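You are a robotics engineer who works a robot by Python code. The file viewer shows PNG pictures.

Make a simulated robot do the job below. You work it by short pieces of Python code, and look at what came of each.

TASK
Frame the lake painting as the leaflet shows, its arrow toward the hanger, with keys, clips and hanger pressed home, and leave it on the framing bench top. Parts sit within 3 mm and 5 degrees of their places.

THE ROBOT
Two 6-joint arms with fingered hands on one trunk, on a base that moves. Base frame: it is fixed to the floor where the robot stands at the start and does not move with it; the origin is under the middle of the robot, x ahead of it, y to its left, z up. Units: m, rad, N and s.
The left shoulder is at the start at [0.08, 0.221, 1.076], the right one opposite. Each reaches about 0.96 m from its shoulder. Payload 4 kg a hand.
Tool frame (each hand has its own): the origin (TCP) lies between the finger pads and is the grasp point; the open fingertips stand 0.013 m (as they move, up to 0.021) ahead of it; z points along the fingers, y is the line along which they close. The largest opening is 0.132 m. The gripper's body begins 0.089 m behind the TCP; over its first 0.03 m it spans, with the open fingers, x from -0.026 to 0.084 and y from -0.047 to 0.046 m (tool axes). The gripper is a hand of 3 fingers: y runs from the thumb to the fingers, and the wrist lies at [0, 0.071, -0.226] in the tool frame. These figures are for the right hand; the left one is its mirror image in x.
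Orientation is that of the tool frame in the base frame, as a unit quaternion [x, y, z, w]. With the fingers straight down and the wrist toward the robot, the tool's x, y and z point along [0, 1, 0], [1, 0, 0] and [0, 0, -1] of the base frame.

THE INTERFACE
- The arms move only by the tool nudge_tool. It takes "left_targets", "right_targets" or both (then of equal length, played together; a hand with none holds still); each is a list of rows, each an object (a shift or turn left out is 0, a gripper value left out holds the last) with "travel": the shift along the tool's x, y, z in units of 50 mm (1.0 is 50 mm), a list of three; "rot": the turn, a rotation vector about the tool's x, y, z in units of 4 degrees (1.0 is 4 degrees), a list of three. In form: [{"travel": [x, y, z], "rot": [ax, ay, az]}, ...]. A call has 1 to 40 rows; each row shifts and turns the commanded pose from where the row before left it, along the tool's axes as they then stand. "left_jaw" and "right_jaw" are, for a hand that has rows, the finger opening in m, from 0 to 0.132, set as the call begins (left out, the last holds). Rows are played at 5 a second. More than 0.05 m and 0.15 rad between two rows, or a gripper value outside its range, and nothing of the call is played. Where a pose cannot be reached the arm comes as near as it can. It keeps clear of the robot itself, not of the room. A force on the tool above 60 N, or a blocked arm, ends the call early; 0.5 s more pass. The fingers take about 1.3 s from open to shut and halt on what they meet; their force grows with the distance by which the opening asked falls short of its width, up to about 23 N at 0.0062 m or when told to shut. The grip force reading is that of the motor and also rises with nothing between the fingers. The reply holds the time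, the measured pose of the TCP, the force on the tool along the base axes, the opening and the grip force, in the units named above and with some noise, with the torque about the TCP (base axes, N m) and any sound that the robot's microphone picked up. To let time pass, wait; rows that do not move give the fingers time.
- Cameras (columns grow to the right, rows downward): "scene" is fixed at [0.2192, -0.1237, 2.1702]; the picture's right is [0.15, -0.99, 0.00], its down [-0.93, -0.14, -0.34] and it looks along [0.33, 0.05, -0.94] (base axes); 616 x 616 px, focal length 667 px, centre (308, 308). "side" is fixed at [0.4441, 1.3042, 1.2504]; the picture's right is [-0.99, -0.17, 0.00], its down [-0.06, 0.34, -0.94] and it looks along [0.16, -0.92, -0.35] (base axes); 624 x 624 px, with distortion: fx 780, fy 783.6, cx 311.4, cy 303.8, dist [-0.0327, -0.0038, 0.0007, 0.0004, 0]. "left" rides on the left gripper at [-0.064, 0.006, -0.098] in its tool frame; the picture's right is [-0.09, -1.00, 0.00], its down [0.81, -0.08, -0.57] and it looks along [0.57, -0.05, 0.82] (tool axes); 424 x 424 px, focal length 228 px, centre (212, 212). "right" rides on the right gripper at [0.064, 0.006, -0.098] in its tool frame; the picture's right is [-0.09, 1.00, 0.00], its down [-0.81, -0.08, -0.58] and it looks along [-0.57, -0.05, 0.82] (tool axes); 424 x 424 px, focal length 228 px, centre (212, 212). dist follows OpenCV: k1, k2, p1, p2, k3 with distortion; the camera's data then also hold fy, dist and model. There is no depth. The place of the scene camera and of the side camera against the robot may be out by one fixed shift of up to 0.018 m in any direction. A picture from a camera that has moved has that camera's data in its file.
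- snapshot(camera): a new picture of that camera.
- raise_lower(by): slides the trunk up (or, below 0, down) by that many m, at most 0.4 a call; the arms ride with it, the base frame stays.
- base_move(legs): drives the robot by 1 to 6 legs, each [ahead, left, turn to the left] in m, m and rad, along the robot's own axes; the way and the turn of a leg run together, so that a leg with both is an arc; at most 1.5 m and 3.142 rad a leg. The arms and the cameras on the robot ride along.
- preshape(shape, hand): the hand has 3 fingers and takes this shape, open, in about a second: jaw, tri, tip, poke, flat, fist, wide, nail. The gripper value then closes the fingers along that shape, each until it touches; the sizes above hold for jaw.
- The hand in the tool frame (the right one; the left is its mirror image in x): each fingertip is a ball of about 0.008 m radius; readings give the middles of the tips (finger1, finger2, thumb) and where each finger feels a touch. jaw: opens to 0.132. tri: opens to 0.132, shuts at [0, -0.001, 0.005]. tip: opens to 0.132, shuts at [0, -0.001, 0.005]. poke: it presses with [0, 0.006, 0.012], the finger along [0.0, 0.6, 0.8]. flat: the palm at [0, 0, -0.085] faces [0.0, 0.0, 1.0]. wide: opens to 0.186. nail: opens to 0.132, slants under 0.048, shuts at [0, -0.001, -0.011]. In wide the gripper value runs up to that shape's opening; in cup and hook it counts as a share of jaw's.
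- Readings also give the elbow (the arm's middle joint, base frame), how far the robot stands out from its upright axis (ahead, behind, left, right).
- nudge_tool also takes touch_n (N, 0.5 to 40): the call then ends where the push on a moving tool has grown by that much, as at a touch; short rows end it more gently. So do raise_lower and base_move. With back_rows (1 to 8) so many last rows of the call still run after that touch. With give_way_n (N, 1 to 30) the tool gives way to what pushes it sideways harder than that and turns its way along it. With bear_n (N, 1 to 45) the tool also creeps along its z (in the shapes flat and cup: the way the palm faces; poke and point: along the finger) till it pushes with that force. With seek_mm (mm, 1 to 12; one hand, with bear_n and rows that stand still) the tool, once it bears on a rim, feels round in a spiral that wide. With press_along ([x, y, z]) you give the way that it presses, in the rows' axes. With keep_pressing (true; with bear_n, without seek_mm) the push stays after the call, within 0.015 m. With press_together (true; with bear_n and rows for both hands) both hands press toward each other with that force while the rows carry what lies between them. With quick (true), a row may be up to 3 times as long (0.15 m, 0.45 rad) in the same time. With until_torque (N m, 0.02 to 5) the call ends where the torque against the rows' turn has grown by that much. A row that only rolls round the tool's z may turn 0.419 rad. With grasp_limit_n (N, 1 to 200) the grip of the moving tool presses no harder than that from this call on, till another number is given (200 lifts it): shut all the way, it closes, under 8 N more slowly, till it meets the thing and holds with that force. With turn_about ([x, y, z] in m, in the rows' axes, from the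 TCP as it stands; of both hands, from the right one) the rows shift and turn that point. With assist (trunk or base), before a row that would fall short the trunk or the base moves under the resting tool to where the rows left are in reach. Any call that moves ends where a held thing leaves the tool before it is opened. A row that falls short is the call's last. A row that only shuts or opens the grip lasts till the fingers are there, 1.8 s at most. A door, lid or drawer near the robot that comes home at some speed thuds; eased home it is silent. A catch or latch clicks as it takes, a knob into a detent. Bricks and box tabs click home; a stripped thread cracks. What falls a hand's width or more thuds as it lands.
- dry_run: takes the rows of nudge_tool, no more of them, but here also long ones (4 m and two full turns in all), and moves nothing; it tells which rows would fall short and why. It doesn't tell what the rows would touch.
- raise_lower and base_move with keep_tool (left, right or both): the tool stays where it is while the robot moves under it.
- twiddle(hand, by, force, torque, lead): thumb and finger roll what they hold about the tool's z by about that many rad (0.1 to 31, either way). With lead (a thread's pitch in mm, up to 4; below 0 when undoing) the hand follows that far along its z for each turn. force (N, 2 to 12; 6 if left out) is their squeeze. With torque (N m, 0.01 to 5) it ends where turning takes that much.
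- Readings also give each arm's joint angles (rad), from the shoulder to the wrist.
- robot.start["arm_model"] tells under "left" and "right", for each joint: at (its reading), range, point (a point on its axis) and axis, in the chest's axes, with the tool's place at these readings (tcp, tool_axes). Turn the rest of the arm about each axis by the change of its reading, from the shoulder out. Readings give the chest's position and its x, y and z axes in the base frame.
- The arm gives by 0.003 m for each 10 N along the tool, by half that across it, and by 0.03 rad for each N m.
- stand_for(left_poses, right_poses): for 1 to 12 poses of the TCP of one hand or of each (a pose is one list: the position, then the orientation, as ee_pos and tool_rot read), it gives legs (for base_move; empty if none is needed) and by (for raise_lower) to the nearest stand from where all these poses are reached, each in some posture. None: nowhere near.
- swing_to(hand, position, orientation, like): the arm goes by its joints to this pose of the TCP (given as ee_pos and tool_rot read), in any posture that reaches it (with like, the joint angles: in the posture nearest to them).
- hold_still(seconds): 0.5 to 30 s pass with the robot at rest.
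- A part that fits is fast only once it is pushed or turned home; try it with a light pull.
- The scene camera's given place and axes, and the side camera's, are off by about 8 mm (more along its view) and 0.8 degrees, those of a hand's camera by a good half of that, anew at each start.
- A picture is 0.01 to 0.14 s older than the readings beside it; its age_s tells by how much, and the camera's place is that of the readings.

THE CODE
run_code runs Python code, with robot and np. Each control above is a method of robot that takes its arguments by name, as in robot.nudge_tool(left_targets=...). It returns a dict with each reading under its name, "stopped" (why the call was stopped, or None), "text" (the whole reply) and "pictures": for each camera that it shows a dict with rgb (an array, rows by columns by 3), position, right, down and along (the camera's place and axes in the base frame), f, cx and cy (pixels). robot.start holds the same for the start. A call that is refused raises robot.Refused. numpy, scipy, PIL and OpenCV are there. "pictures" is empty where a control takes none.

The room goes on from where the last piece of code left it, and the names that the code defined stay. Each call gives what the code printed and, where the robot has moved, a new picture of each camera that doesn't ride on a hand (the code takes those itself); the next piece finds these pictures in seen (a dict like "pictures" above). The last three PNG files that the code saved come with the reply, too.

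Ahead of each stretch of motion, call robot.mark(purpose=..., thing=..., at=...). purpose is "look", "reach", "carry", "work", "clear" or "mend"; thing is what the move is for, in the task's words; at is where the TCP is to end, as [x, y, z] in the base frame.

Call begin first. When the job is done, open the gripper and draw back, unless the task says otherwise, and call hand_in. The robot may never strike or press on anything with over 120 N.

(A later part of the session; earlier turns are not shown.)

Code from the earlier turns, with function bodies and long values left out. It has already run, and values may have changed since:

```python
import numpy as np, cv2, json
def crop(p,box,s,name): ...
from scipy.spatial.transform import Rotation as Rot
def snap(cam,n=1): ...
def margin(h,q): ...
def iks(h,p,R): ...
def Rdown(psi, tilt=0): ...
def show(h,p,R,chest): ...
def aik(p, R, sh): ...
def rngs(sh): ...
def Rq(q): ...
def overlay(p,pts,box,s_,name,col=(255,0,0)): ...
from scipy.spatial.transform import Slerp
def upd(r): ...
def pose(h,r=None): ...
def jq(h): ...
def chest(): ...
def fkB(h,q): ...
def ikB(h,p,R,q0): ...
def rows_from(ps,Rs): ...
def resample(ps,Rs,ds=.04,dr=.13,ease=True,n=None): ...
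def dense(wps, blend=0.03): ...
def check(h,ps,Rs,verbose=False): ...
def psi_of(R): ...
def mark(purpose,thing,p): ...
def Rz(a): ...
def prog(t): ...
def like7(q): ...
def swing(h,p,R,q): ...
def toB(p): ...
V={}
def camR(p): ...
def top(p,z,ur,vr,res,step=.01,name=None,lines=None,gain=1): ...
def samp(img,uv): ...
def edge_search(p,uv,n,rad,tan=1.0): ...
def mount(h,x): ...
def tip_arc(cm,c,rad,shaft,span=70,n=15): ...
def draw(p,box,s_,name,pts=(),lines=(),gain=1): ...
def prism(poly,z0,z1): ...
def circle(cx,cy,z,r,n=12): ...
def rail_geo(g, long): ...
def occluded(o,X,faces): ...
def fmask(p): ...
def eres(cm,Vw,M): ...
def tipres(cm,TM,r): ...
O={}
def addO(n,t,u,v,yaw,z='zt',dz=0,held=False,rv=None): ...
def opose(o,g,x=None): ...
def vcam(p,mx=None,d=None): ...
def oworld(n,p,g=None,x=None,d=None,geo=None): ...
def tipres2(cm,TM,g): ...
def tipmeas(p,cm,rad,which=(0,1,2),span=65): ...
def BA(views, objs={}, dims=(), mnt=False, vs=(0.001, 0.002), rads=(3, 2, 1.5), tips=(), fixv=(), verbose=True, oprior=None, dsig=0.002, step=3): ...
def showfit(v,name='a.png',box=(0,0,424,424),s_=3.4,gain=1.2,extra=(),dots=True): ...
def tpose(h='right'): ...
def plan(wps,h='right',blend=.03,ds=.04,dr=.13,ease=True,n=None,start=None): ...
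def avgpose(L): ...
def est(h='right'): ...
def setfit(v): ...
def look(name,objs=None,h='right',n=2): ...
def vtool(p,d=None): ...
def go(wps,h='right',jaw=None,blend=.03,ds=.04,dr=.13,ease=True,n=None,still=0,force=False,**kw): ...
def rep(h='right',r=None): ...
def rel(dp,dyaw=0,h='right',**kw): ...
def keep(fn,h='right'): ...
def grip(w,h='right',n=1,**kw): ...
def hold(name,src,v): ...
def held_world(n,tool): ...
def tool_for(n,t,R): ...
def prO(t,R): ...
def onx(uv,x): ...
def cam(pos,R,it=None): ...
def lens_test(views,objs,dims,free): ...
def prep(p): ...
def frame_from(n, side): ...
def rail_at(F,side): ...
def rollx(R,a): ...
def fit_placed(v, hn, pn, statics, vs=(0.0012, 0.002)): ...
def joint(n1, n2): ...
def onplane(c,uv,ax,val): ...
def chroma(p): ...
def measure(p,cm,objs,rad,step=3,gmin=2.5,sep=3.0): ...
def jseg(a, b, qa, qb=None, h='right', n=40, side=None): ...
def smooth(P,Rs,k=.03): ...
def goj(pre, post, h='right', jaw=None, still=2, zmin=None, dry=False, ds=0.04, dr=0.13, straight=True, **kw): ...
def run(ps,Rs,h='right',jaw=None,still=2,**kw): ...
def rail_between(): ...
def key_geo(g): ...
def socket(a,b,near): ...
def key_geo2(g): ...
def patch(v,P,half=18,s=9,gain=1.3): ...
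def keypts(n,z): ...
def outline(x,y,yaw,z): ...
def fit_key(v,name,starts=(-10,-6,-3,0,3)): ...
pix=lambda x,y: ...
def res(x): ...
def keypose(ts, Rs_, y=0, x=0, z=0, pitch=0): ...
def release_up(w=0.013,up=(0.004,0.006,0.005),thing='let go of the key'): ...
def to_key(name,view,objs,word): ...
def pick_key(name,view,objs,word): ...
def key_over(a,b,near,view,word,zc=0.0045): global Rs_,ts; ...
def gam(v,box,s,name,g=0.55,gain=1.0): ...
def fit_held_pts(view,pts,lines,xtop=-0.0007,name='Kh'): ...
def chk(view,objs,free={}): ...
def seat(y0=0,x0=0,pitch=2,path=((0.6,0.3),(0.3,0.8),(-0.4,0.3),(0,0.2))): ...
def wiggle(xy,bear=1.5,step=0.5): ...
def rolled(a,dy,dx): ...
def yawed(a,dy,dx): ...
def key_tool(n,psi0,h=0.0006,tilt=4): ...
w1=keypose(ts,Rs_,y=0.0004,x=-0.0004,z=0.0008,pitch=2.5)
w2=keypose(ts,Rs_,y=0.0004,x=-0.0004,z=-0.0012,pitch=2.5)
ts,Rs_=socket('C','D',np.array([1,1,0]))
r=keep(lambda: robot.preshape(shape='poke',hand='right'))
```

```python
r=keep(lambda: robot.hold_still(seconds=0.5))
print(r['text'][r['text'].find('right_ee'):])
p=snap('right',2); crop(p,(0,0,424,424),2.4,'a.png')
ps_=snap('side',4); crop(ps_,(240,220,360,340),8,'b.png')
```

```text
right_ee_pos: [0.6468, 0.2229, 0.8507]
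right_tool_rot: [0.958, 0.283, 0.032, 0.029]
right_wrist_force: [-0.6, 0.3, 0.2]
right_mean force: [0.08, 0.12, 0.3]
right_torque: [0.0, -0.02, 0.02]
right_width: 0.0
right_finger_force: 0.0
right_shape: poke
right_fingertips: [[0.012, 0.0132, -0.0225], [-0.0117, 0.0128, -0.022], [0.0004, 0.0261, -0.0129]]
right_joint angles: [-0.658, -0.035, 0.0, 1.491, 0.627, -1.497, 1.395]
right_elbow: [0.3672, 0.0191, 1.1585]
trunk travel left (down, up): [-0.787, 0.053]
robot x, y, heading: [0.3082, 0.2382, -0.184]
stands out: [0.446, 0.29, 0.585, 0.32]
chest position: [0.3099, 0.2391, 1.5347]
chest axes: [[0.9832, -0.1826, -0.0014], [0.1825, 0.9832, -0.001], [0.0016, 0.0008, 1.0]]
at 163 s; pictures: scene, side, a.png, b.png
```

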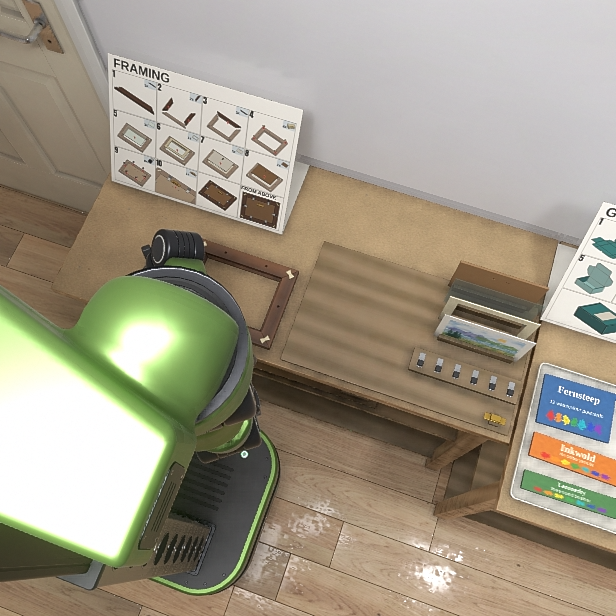

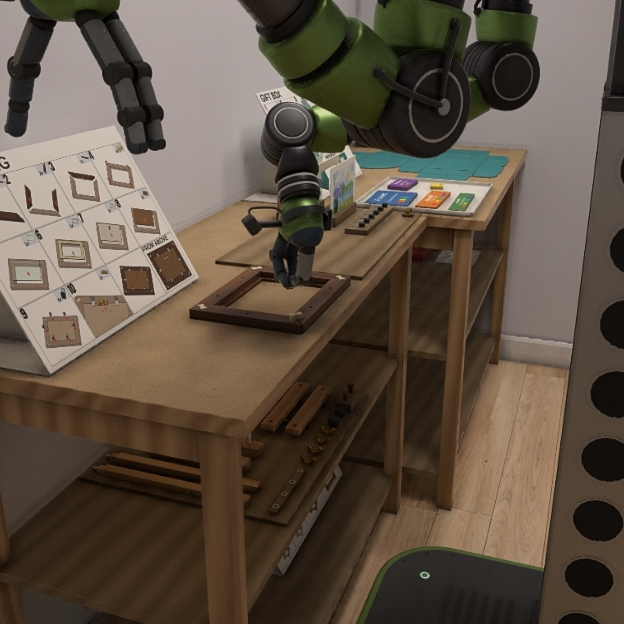

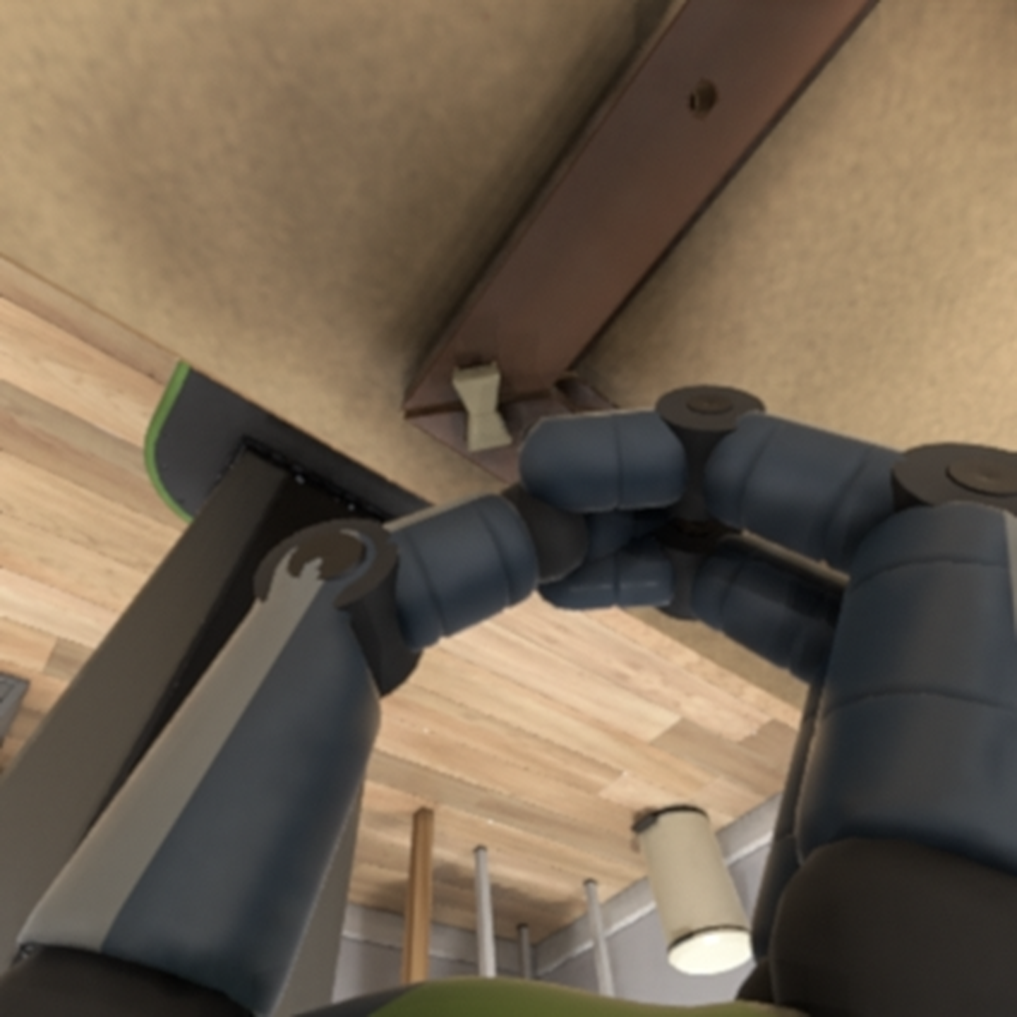

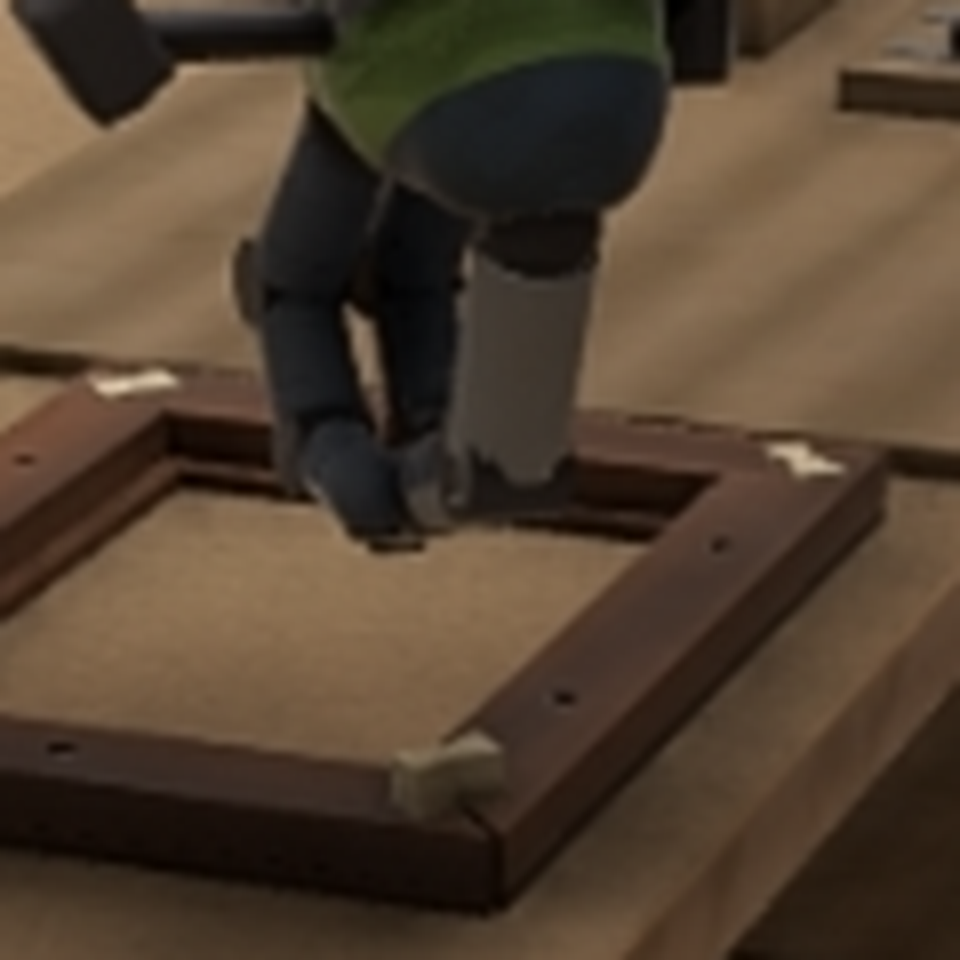

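```python
mark('mend','free the fingers: jaw shape for pressing the keys',est()[0])
r=keep(lambda: robot.preshape(shape='jaw',hand='right'))
print(r['right_fingertips'], r['right_width'], r['right_finger_force'])
p=snap('right',2); crop(p,(0,0,424,424),2.4,'a.png')
```

```text
[[0.0114, 0.0716, 0.0058], [-0.0123, 0.0689, 0.0059], [0.0, -0.0698, 0.0064]] 0.1295 0.1
at 164 s; pictures: scene, side, a.png
```

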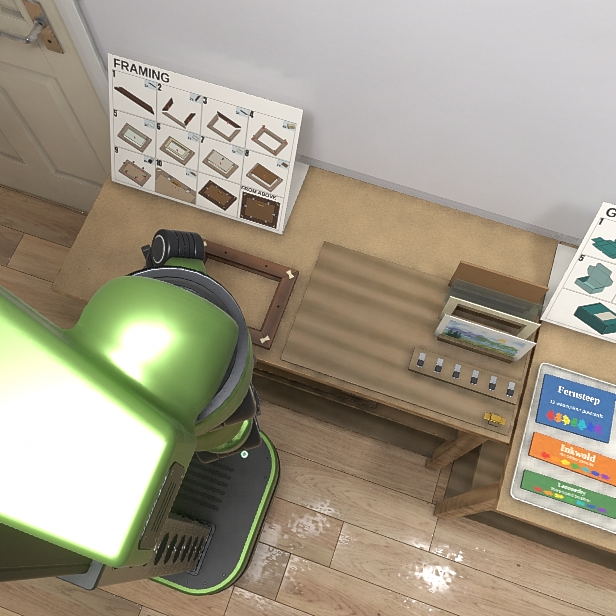

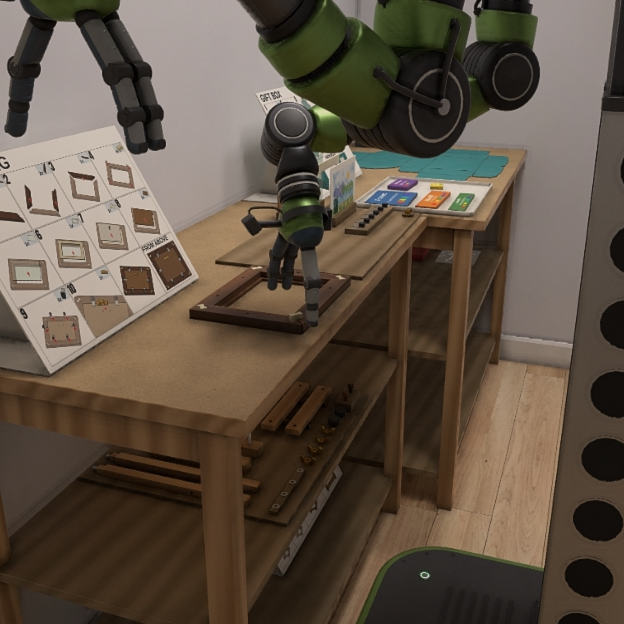

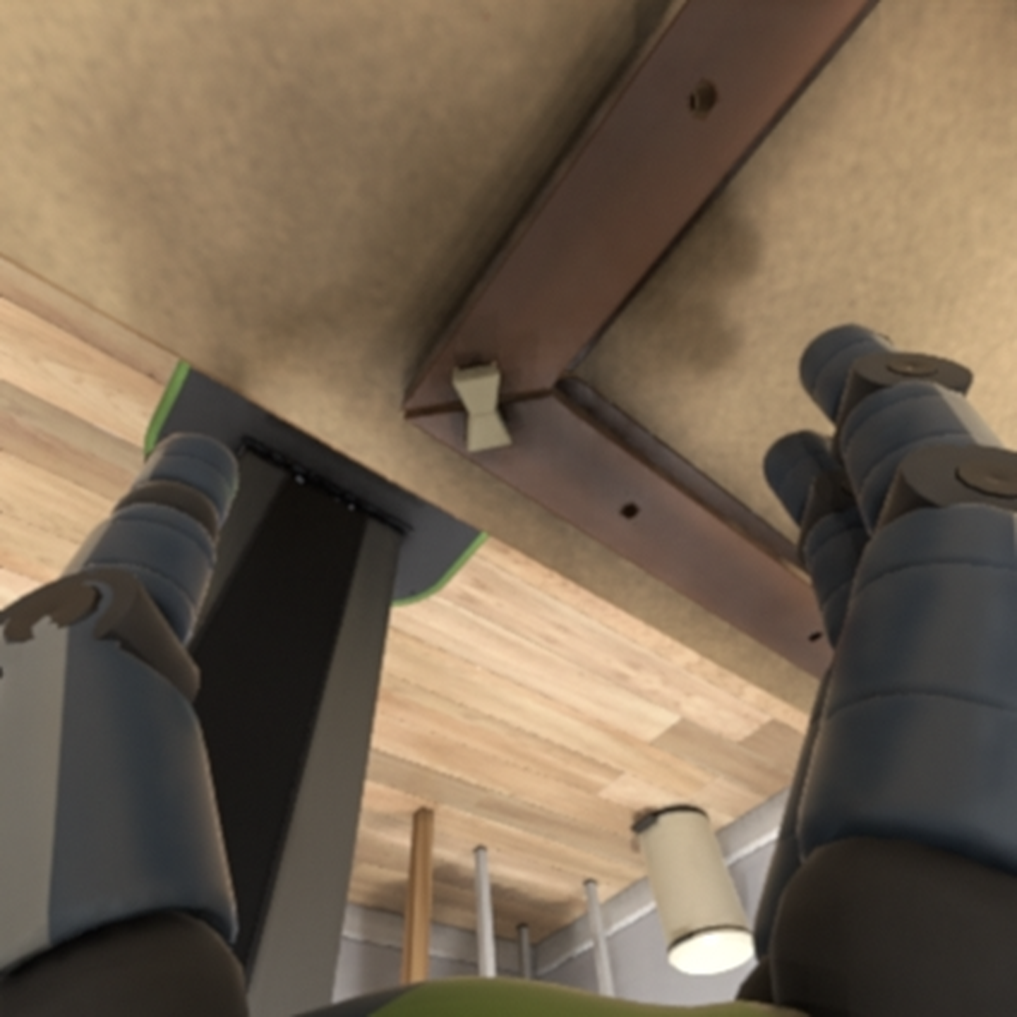

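```python
look('p1',['C','D'],n=4)
BA(['p1'],{'C':(0,1,5)},vs=(0.001,0.002),step=2); setfit('p1')
ts,Rs_=socket('C','D',np.array([1,1,0])); print(ts)
TH=np.array([0,-0.017,0.0045])   # thumb ball centre at w=0.016 (first guess)
def thumb_at(P,psi,tilt=7,h=0.0):
    R=Rdown(psi,tilt); return (P+np.array([0,0,0.009+h])-R@TH,R)
w=thumb_at(ts,-45,h=0.014)
p0,R0=est()
mark('reach','thumb tip over the near left butterfly key',w[0])
mid=(np.r_[(p0[:2]+w[0][:2])/2,p0[2]+0.001],w[1])
r=go([mid,w],n=8,jaw=0.016,grasp_limit_n=200,still=1)
print(r['right_fingertips'])
look('p2',['C','D'],n=4)
BA(['p2'],{},vs=(0.001,0.002),step=2); setfit('p2')
TH=np.array(r['right_fingertips'][2]); p,R=est(); print(np.round((p+R@TH-ts)*1000,2))
showfit('p2','a.png',box=(110,100,310,300),s_=5)
```

```text
C [672.84 352.02   0.  ] [   0.      0.   -179.88] +- [0.23 0.2  1.89]
p1 d [-0.74  0.68  0.48] [-0.04 -0.02  0.09] {'C': (273, 0.21), 'D': (219, 0.19)}
C D gap 1.49 shear 0.72 angle 0.01 d [-0.54 -1.56  0.  ]
[0.5934 0.3362 0.8155]
check right rows 8 min margins [1.2  1.12 1.08 2.24 0.47 1.59] ik err 0.0000 max dq 0.01 end q [-0.65  0.    1.44  0.57 -1.53  1.39]
t 166.1 right p [0.6072 0.3225 0.8453] psi -45.2 F [ 0.3 -0.2  0.4] w 0.0137 grip 0.1 stopped None
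   cam [0.6073 0.3238 0.846 ] err mm [ 2.3 -0.9  0.9] deg [ 0.31  0.23 -0.19]
[[0.0118, 0.0139, 0.0048], [-0.0118, 0.0129, 0.0043], [0.0, -0.014, 0.0029]]
p2 d [-1.07  0.23 -0.51] [-0.03 -0.02  0.07] {'C': (269, 0.16), 'D': (72, 0.26)}
[ 1.85 -2.27 24.76]
at 166 s; pictures: scene, side, a.png
```

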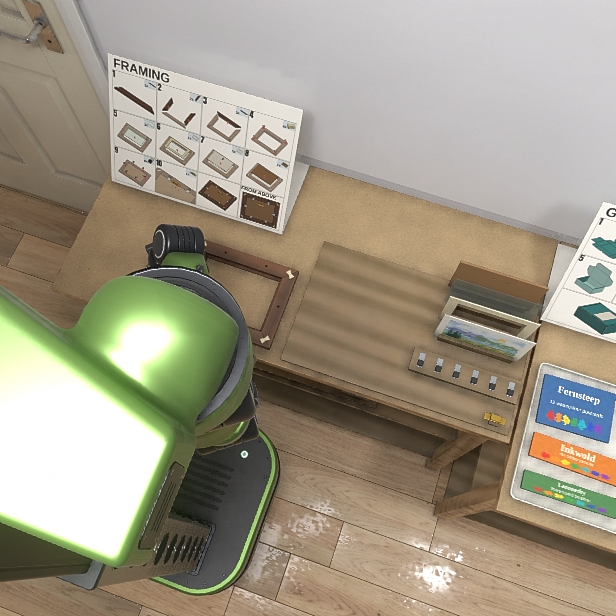

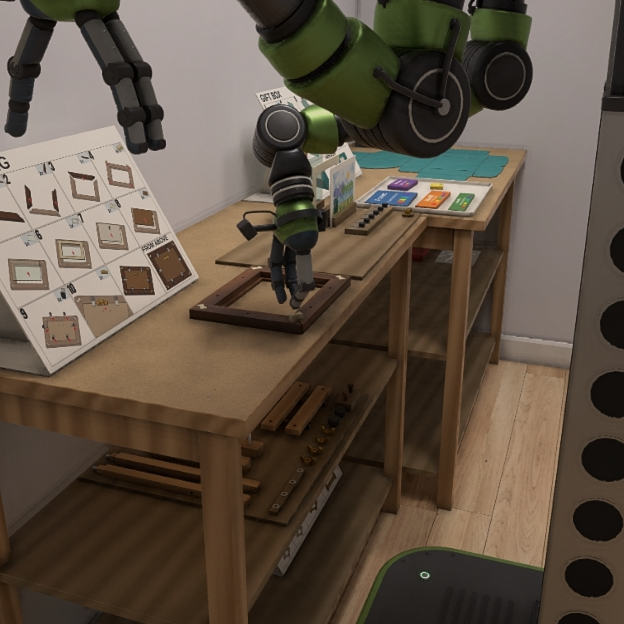

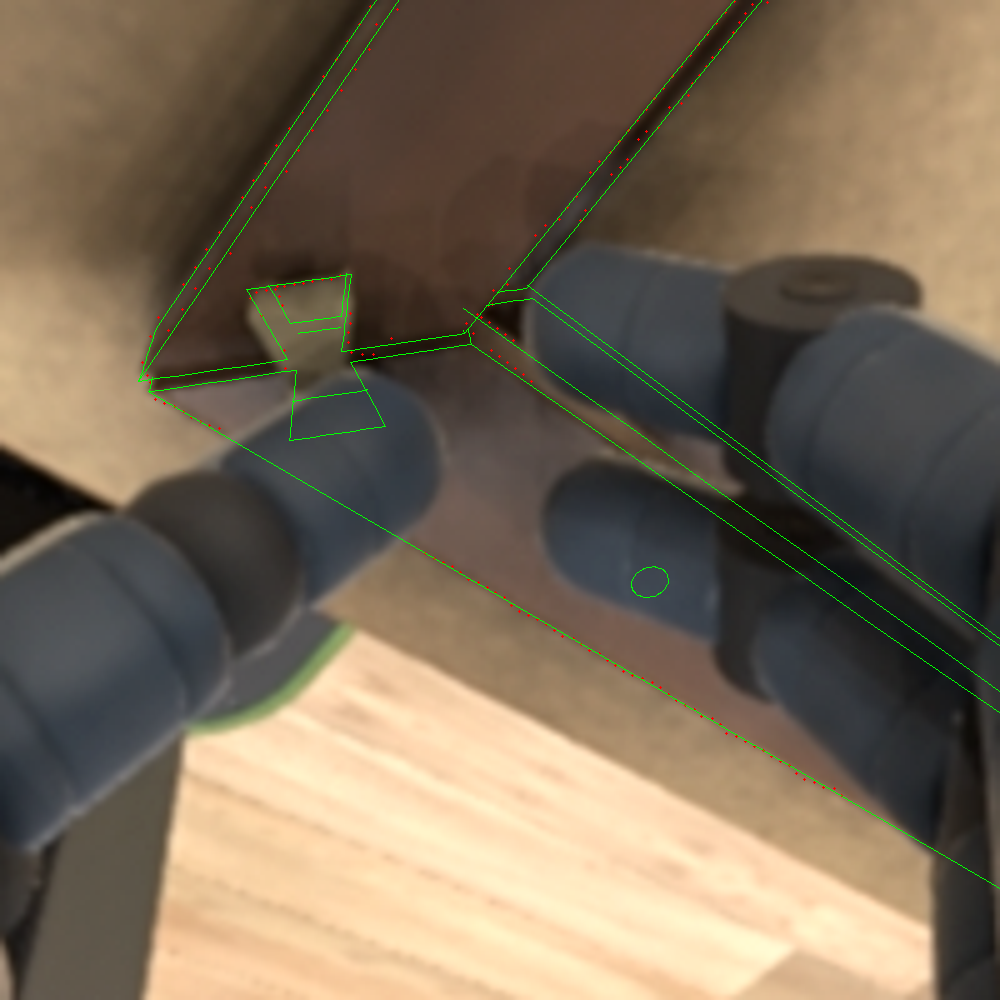

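```python
def sounds(r):
    return [l for l in r['text'].split('\n') if any(k in l.lower() for k in ('sound','heard','click','micro','thud','snap'))]
w0=thumb_at(ts,-45,12,h=0.010); w1=thumb_at(ts,-45,12,h=-0.012)
mark('work','press the near left butterfly key home',thumb_at(ts,-45,12,h=0)[0])
r=go([w0,w1],ds=0.002,dr=0.04,blend=0.0,ease=False,touch_n=18)
print(r['text'][r['text'].find('right_ee'):])
look('p3',['C','D'],n=4)
BA(['p3'],{'C':(0,1,5)},vs=(0.001,0.002),step=2); setfit('p3'); joint('C','D')
p,R=est(); print(np.round((p+R@np.array(r['right_fingertips'][2])-ts)*1000,2))
showfit('p3','a.png',box=(110,100,310,300),s_=5)
```

```text
check right rows 14 min margins [1.15 1.15 1.13 2.29 0.47 1.56] ik err 0.0000 max dq 0.03 end q [-0.72  0.01  1.35  0.49 -1.42  1.41]
t 169.3 right p [0.6055 0.3279 0.8331] psi -45.1 F [-0.8 -1.7  8.5] w 0.0143 grip 0.1 stopped stopped in row 13 (right hand): the force on the tool changed by as much as was asked; the commanded pose now lies on the row's line, as far along as the tool got
    {'right_touch': [None, None, [-0.001, -0.0173, 0.015]], 'heard': 'snap', 'stopped in row 13 (right hand)': "the force on the tool changed by as much as was asked; the commanded pose now lies on the row's line, as far along as the tool got"}
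   cam [0.6043 0.326  0.8327] err mm [ 1.6 -0.9 14.4] deg [ 0.69  0.67 -0.1 ]
right_ee_pos: [0.6544, 0.2143, 0.8331]
right_tool_rot: [0.95, 0.296, 0.029, 0.092]
right_wrist_force: [-1.1, -1.5, 8.5]
right_torque: [0.06, 0.11, 0.01]
right_width: 0.0143
right_finger_force: 0.1
right_shape: jaw
right_fingertips: [[0.0117, 0.0155, 0.005], [-0.0121, 0.0157, 0.0042], [-0.0002, -0.016, 0.0036]]
right_touch: [-, -, [-0.001, -0.0173, 0.015]]
right_joint angles: [-0.71, 0.003, 0.0, 1.412, 0.504, -1.47, 1.428]
right_elbow: [0.376, 0.0266, 1.16]
right joints allow a turn about the tool's z of: [1.222, -1.396]
trunk travel left (down, up): [-0.787, 0.053]
robot x, y, heading: [0.3083, 0.2381, -0.184]
stands out: [0.446, 0.29, 0.584, 0.321]
chest position: [0.31, 0.2386, 1.5345]
chest axes: [[0.9832, -0.1828, -0.0012], [0.1828, 0.9832, -0.0005], [0.0013, 0.0003, 1.0]]
heard: snap
stopped in row 13 (right hand): the force on the tool changed by as much as was asked; the commanded pose now lies on the row's line, as far along as the tool got
C [671.57 350.89   0.  ] [   0.      0.   -179.77] +- [0.26 0.68 2.3 ]
p3 d [-3.25 -0.4  -1.25] [0.07 0.03 0.14] {'C': (146, 0.17), 'D': (81, 0.23)}
C D gap -0.29 shear 0.70 angle -0.09 d [ 0.7  -0.29  0.  ]
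[-2.76  0.48  9.47]
at 169 s; pictures: scene, side, a.png
```

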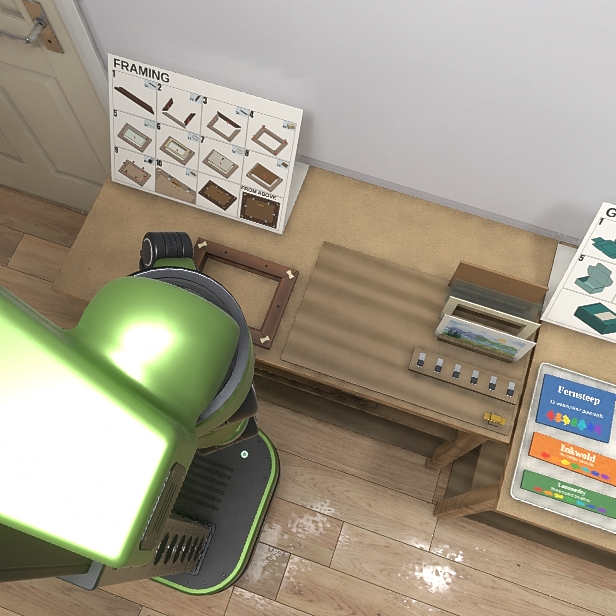

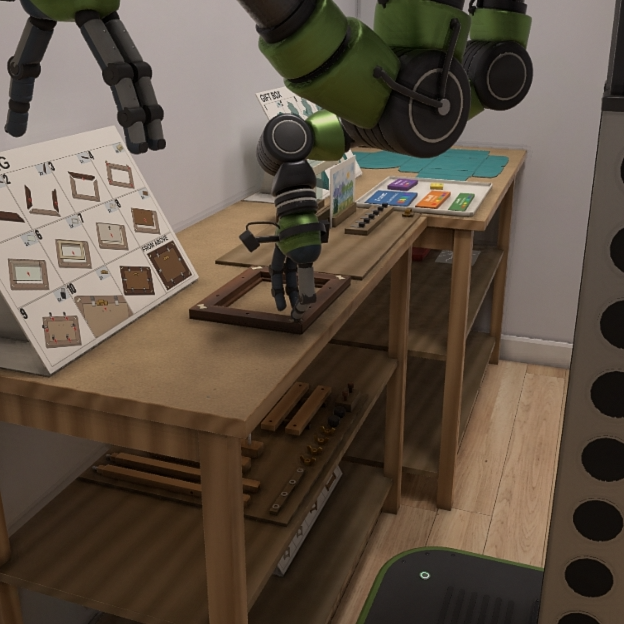

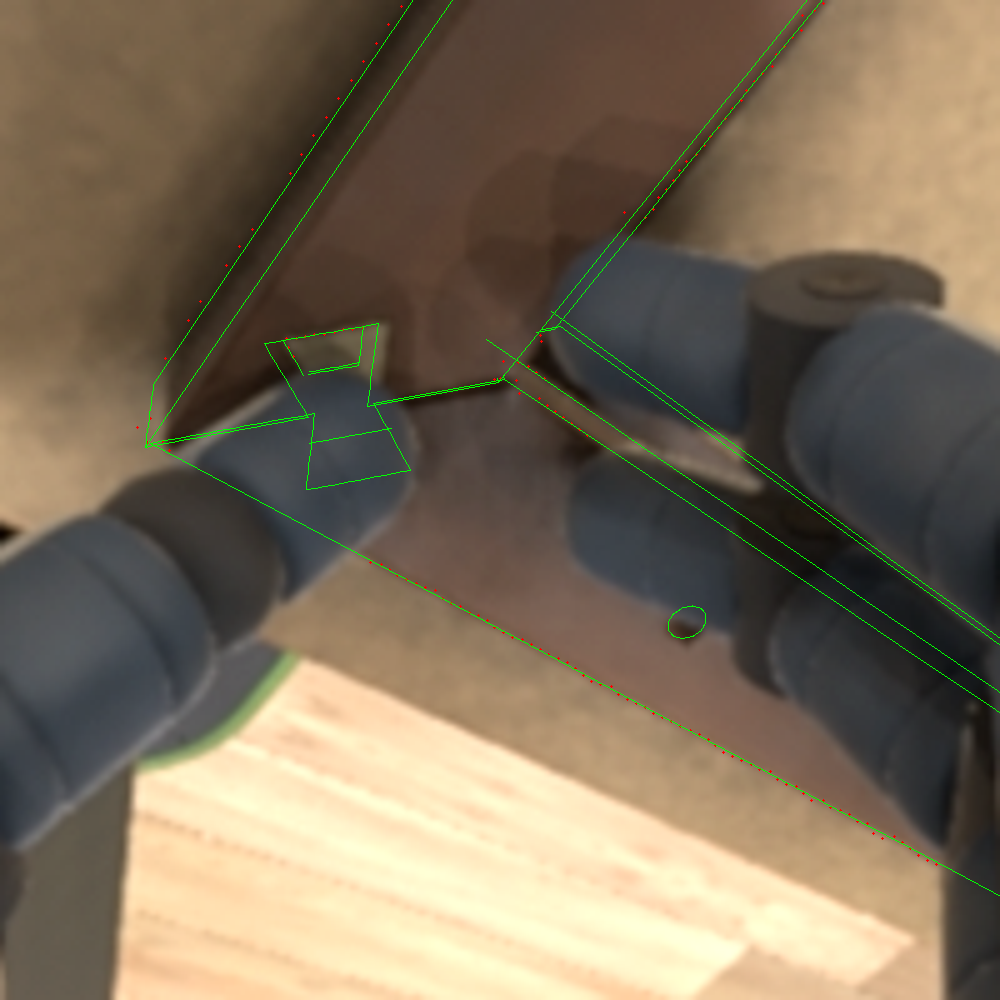

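```python
O['C']['x'][:]=[0.6730,0.3505,0,0,0,np.radians(-179.9)]
V['p3']['objs']=['D']; BA(['p3'],{},vs=(0.001,0.002),step=2); setfit('p3')
NAIL=np.array([0,-0.017,0.0148])
def nail_at(P,psi,tilt=12,h=0.0):
    R=Rdown(psi,tilt); return (P+np.array([0,0,h])-R@NAIL,R)
KFL=socket('A','C',np.array([1,-1,0]))[0]; KFR=socket('A','B',np.array([1,1,0]))[0]; KNR=socket('B','D',np.array([1,-1,0]))[0]
for nm,P,psis in [('FL',KFL,(-135,45)),('FR',KFR,(-45,135)),('NR',KNR,(-135,45))]:
    for psi in psis:
        p,R=nail_at(P,psi)
        try: print(nm,psi,[np.round(q,2) if not isinstance(q,tuple) else tuple(np.round(a,2) for a in q) for q in iks('right',p,R)][:3])
        except Exception as e: print(nm,psi,e)
```

```text
p3 d [-2.89 -0.29 -0.36] [0.09 0.01 0.17] {'D': (106, 0.24)}
A C gap 1.24 shear -0.25 angle 0.09 d [-0.7   1.06  0.  ]
A B gap 0.61 shear 0.90 angle 0.08 d [-1.07  0.2   0.  ]
B D gap 0.44 shear 0.63 angle 0.04 d [0.14 0.75 0.  ]
FL -135 []
FL 45 []
FR -45 []
FR 135 []
NR -135 []
NR 45 []
at 169 s; pictures: none, as the robot has not moved
```

```python
def interp(wps,n=8):
    ps=[];Rs=[]
    for (a,Ra),(b,Rb) in zip(wps[:-1],wps[1:]):
        S=Slerp([0,1],Rot.from_matrix([Ra,Rb]))
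        for t in np.linspace(0,1,n+1)[1:]: ps.append(a+(b-a)*t); Rs.append(S(t).as_matrix())
    return ps,Rs
for psi in (-135,45):
    print(psi,check('right',*interp([est(),nail_at(KFL,psi,h=-0.005)])))
print(check('right',*interp([est(),nail_at(KFL,-135,h=0),nail_at(KFR,-45,h=-0.005)])))
for psi in (-135,45):
    print(psi,check('right',*interp([est(),nail_at(KFR,-45,h=0),nail_at(KNR,psi,h=-0.005)])))
```

```text
check right rows 7 min margins [1.19 1.18 1.03 2.35 0.62 0.16] ik err 0.0000 max dq 0.23 end q [-0.56  0.26  1.06  0.14 -0.86  2.84]
-135 (np.float64(0.15718092024237373), np.float64(9.752411905364393e-06))
check right rows 7 min margins [1.18 1.21 0.57 2.38 0.25 1.78] ik err 0.0000 max dq 0.21 end q [-0.59  0.55  0.6  -0.09 -1.64 -0.18]
45 (np.float64(0.24506902828827926), np.float64(3.6123133241189333e-06))
check right rows 15 min margins [1.19 1.18 1.05 2.35 0.33 0.15] ik err 0.0000 max dq 0.31 end q [-0.08  0.21  1.14  0.37 -1.68  0.84]
(np.float64(0.15387577429873955), np.float64(9.812096873512262e-06))
check right rows 15 min margins [1.25 0.79 0.84 2.36 0.31 0.64] ik err 0.0000 max dq 0.23 end q [-0.14 -0.36  1.72  0.34 -0.99  2.36]
-135 (np.float64(0.3145555202037087), np.float64(9.202919713764493e-06))
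check right rows 15 min margins [1.25 0.95 0.97 2.36 0.11 1.66] ik err 0.0000 max dq 0.18 end q [-0.29 -0.2   1.6  -0.23 -1.83 -0.51]
45 (np.float64(0.10981998995038933), np.float64(9.817964220608899e-06))
at 169 s; pictures: none, as the robot has not moved
```

```python
def over_key(P,psi,word,view,objs,free={}):
    p0,R0=est(); w=nail_at(P,psi,h=0.008)
    mark('reach','thumb tip over the '+word,w[0])
    S=Slerp([0,1],Rot.from_matrix([R0,w[1]]))
    a=p0+(w[0]-p0)*0.05; a[2]=w[0][2]+0.014
    b=p0+(w[0]-p0)*0.92; b[2]=w[0][2]+0.014
    r=go([(a,S(0.04).as_matrix()),(b,S(0.94).as_matrix()),w],still=2,blend=0.012)
    look(view,objs,n=4)
    BA([view],{},vs=(0.001,0.002),step=2,rads=(4,3,2,1.5))
    if free: BA([view],free,vs=(0.001,0.002),step=2)
    setfit(view)
    showfit(view,'a.png',box=(60,60,360,360),s_=3.4)
over_key(KFL,45,'far left butterfly key','q0',['A','C'])
```

```text
check right rows 14 min margins [1.16 1.15 0.68 2.35 0.15 1.58] ik err 0.0000 max dq 0.14 end q [-0.59  0.52  0.71 -0.09 -1.71 -0.19]
t 172.8 right p [0.7655 0.3454 0.8415] psi 45.1 F [ 0.4 -0.  -0.5] w 0.0163 grip 0.1 stopped None
   cam [0.7634 0.3462 0.8405] err mm [ 1.3  1.4 -1.1] deg [-0.53 -0.36 -0.15]
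q0 d [-0.07 -0.1   1.8 ] [-0.26 -0.04  0.13] {'A': (85, 0.27), 'C': (169, 0.29)}
at 173 s; pictures: scene, side, a.png
```

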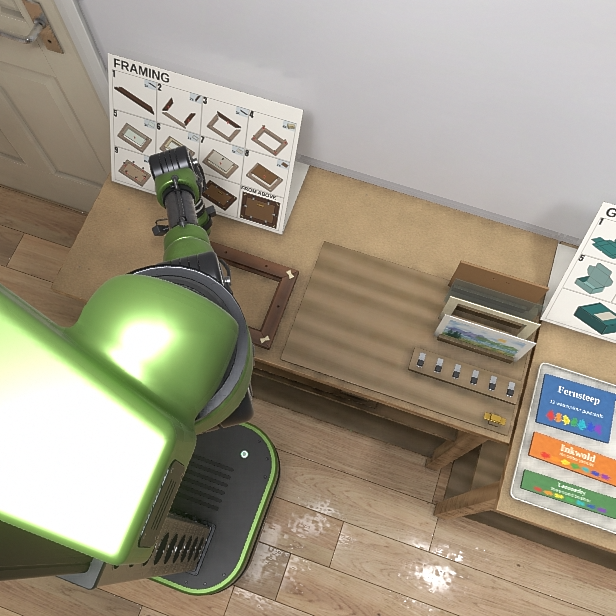

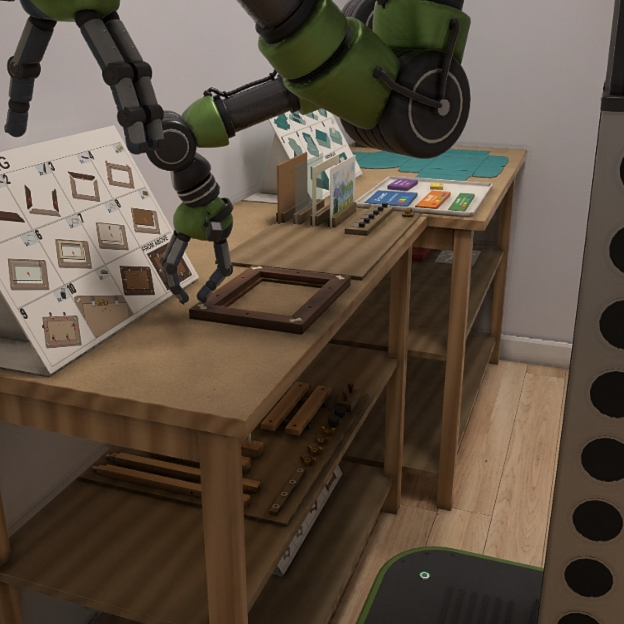

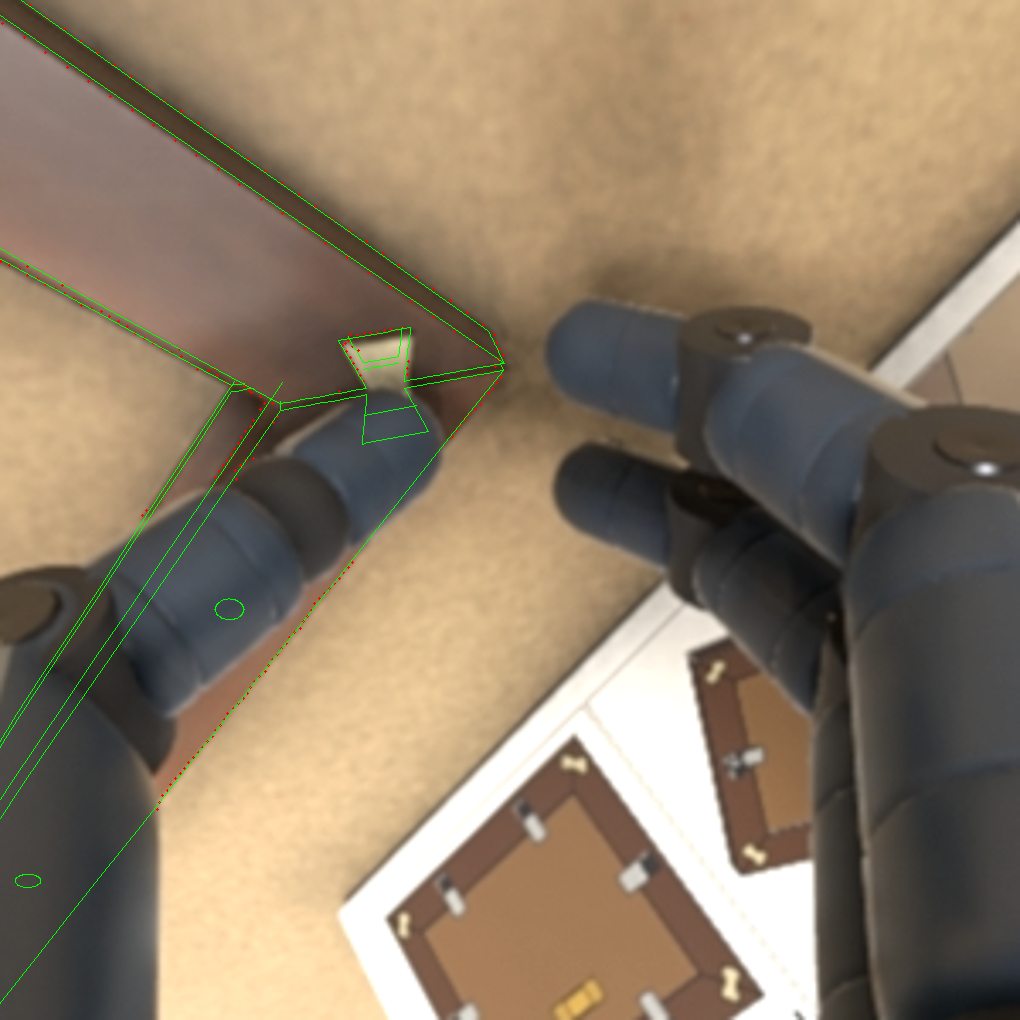

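```python
def press_key(P,psi,word,F=16):
    w0=nail_at(P,psi,h=0.004); w1=nail_at(P,psi,h=-0.014)
    mark('work','press the '+word+' home',nail_at(P,psi)[0])
    p,R=est(); print('nail offset',np.round((p+R@NAIL-P)*1000,1))
    r=go([w0,w1],ds=0.0025,dr=0.04,blend=0.0,ease=False,touch_n=F)
    print(sounds(r)); return r
r=press_key(KFL,45,'far left butterfly key')
look('q1',['A','C'],n=2)
BA(['q1'],{},vs=(0.001,0.002),step=2); setfit('q1')
showfit('q1','a.png',box=(60,60,360,360),s_=3.4)
```

```text
nail offset [0.8 0.2 9.5]
check right rows 10 min margins [1.27 1.58 0.49 2.76 0.29 2.81] ik err 0.0000 max dq 0.03 end q [-0.59  0.58  0.52 -0.09 -1.59 -0.18]
t 174.9 right p [0.765  0.3448 0.8348] psi 45.0 F [ 0.1 -0.4  6.9] w 0.0156 grip 0.1 stopped stopped in row 8 (right hand): the force on the tool changed by as much as was asked; the commanded pose now lies on the row's line, as far along as the tool got
    {'right_touch': [None, None, [0.0016, -0.0199, 0.0151]], 'heard': 'snap', 'stopped in row 8 (right hand)': "the force on the tool changed by as much as was asked; the commanded pose now lies on the row's line, as far along as the tool got"}
   cam [0.7632 0.3438 0.8332] err mm [ 1.1 -1.  13.6] deg [-0.49 -0.22 -0.25]
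['heard: snap']
q1 d [-0.97  0.92  1.95] [-0.25 -0.02  0.22] {'A': (86, 0.25), 'C': (153, 0.28)}
at 175 s; pictures: scene, side, a.png
```

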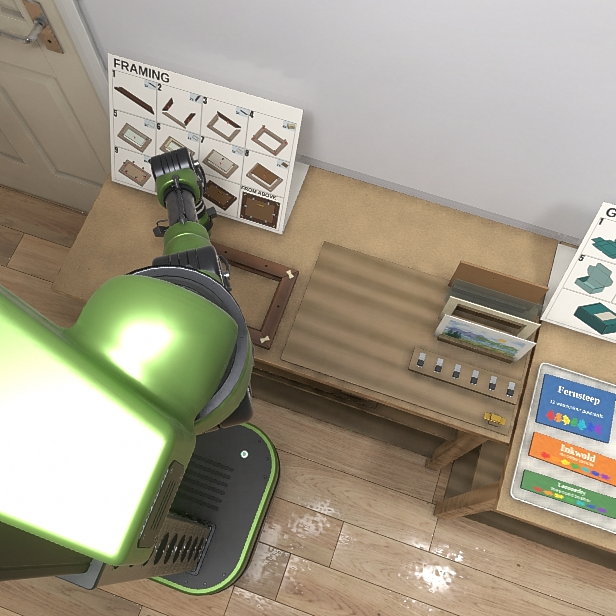

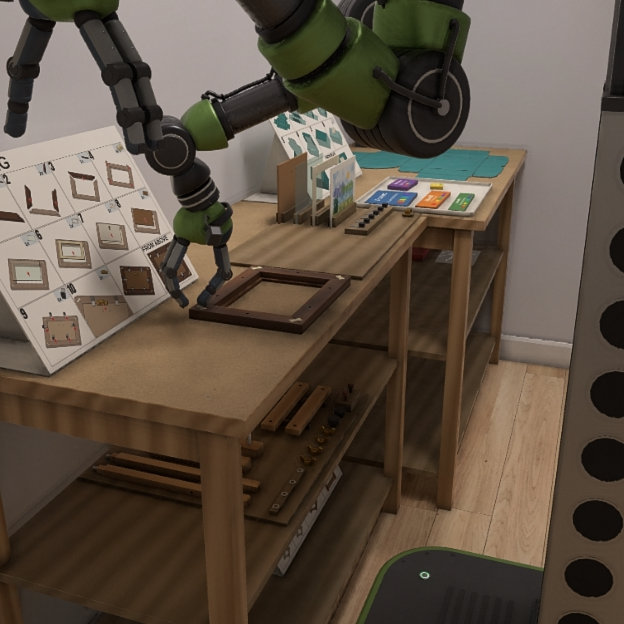

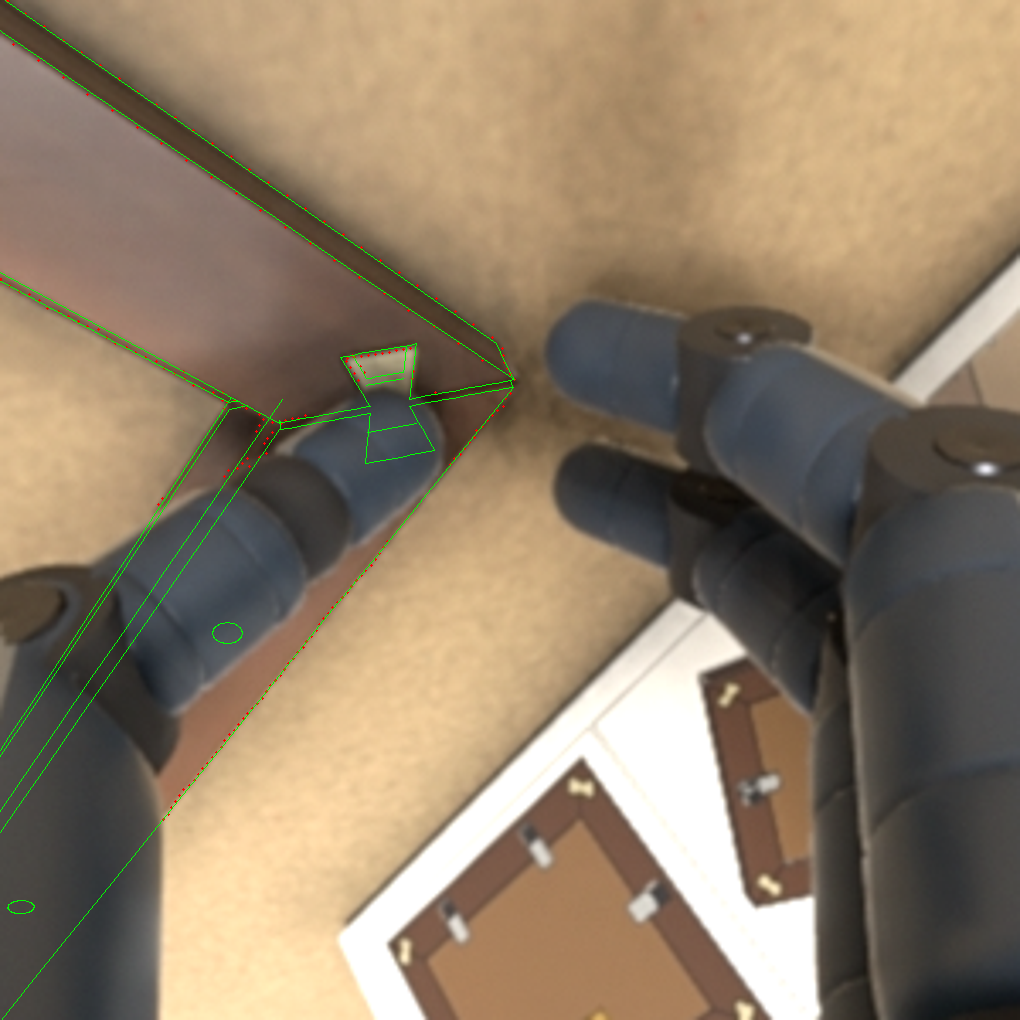

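```python
NAIL=np.array([0,-0.0187,0.015])
over_key(KFR,-45,'far right butterfly key','q2',['A','B'])
r=press_key(KFR,-45,'far right butterfly key')
look('q3',['A','B'],n=2)
BA(['q3'],{},vs=(0.001,0.002),step=2); setfit('q3')
showfit('q3','b.png',box=(60,60,360,360),s_=3.4)
```

```text
check right rows 14 min margins [1.27 1.35 0.62 2.49 0.14 2.15] ik err 0.0000 max dq 0.16 end q [-0.07  0.2   1.2   0.37 -1.72  0.85]
t 178.1 right p [0.7627 0.1139 0.835 ] psi -45.6 F [-0.1  0.2  0.1] w 0.0148 grip 0.0 stopped None
    {'right_touch': [None, None, [-0.0022, -0.0183, 0.0156]]}
   cam [0.7626 0.1146 0.8353] err mm [-0.5 -0.9 -6.8] deg [ 0.65 -0.04 -0.51]
q2 d [ 0.6  -1.24 -2.64] [ 0.06 -0.08 -0.12] {'A': (78, 0.37), 'B': (80, 0.21)}
nail offset [ 0.5 -1.5  2.5]
check right rows 9 min margins [1.79 1.35 1.07 2.49 0.3  2.15] ik err 0.0000 max dq 0.01 end q [-0.07  0.22  1.1   0.36 -1.65  0.82]
t 180.3 right p [0.7622 0.116  0.8332] psi -44.8 F [ 0.7 -1.7  6.3] w 0.0147 grip 0.1 stopped stopped in row 8 (right hand): the force on the tool changed by as much as was asked; the commanded pose now lies on the row's line, as far along as the tool got
    {'right_touch': [None, None, [0.0005, -0.0169, 0.0145]], 'heard': 'snap', 'stopped in row 8 (right hand)': "the force on the tool changed by as much as was asked; the commanded pose now lies on the row's line, as far along as the tool got"}
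   cam [0.7623 0.1163 0.8328] err mm [-0.8  0.8 12.7] deg [0.45 0.35 0.14]
['heard: snap']
q3 d [ 0.07 -0.8   0.72] [0.07 0.   0.05] {'A': (76, 0.3), 'B': (77, 0.21)}
at 180 s; pictures: scene, side, a.png, b.png
```

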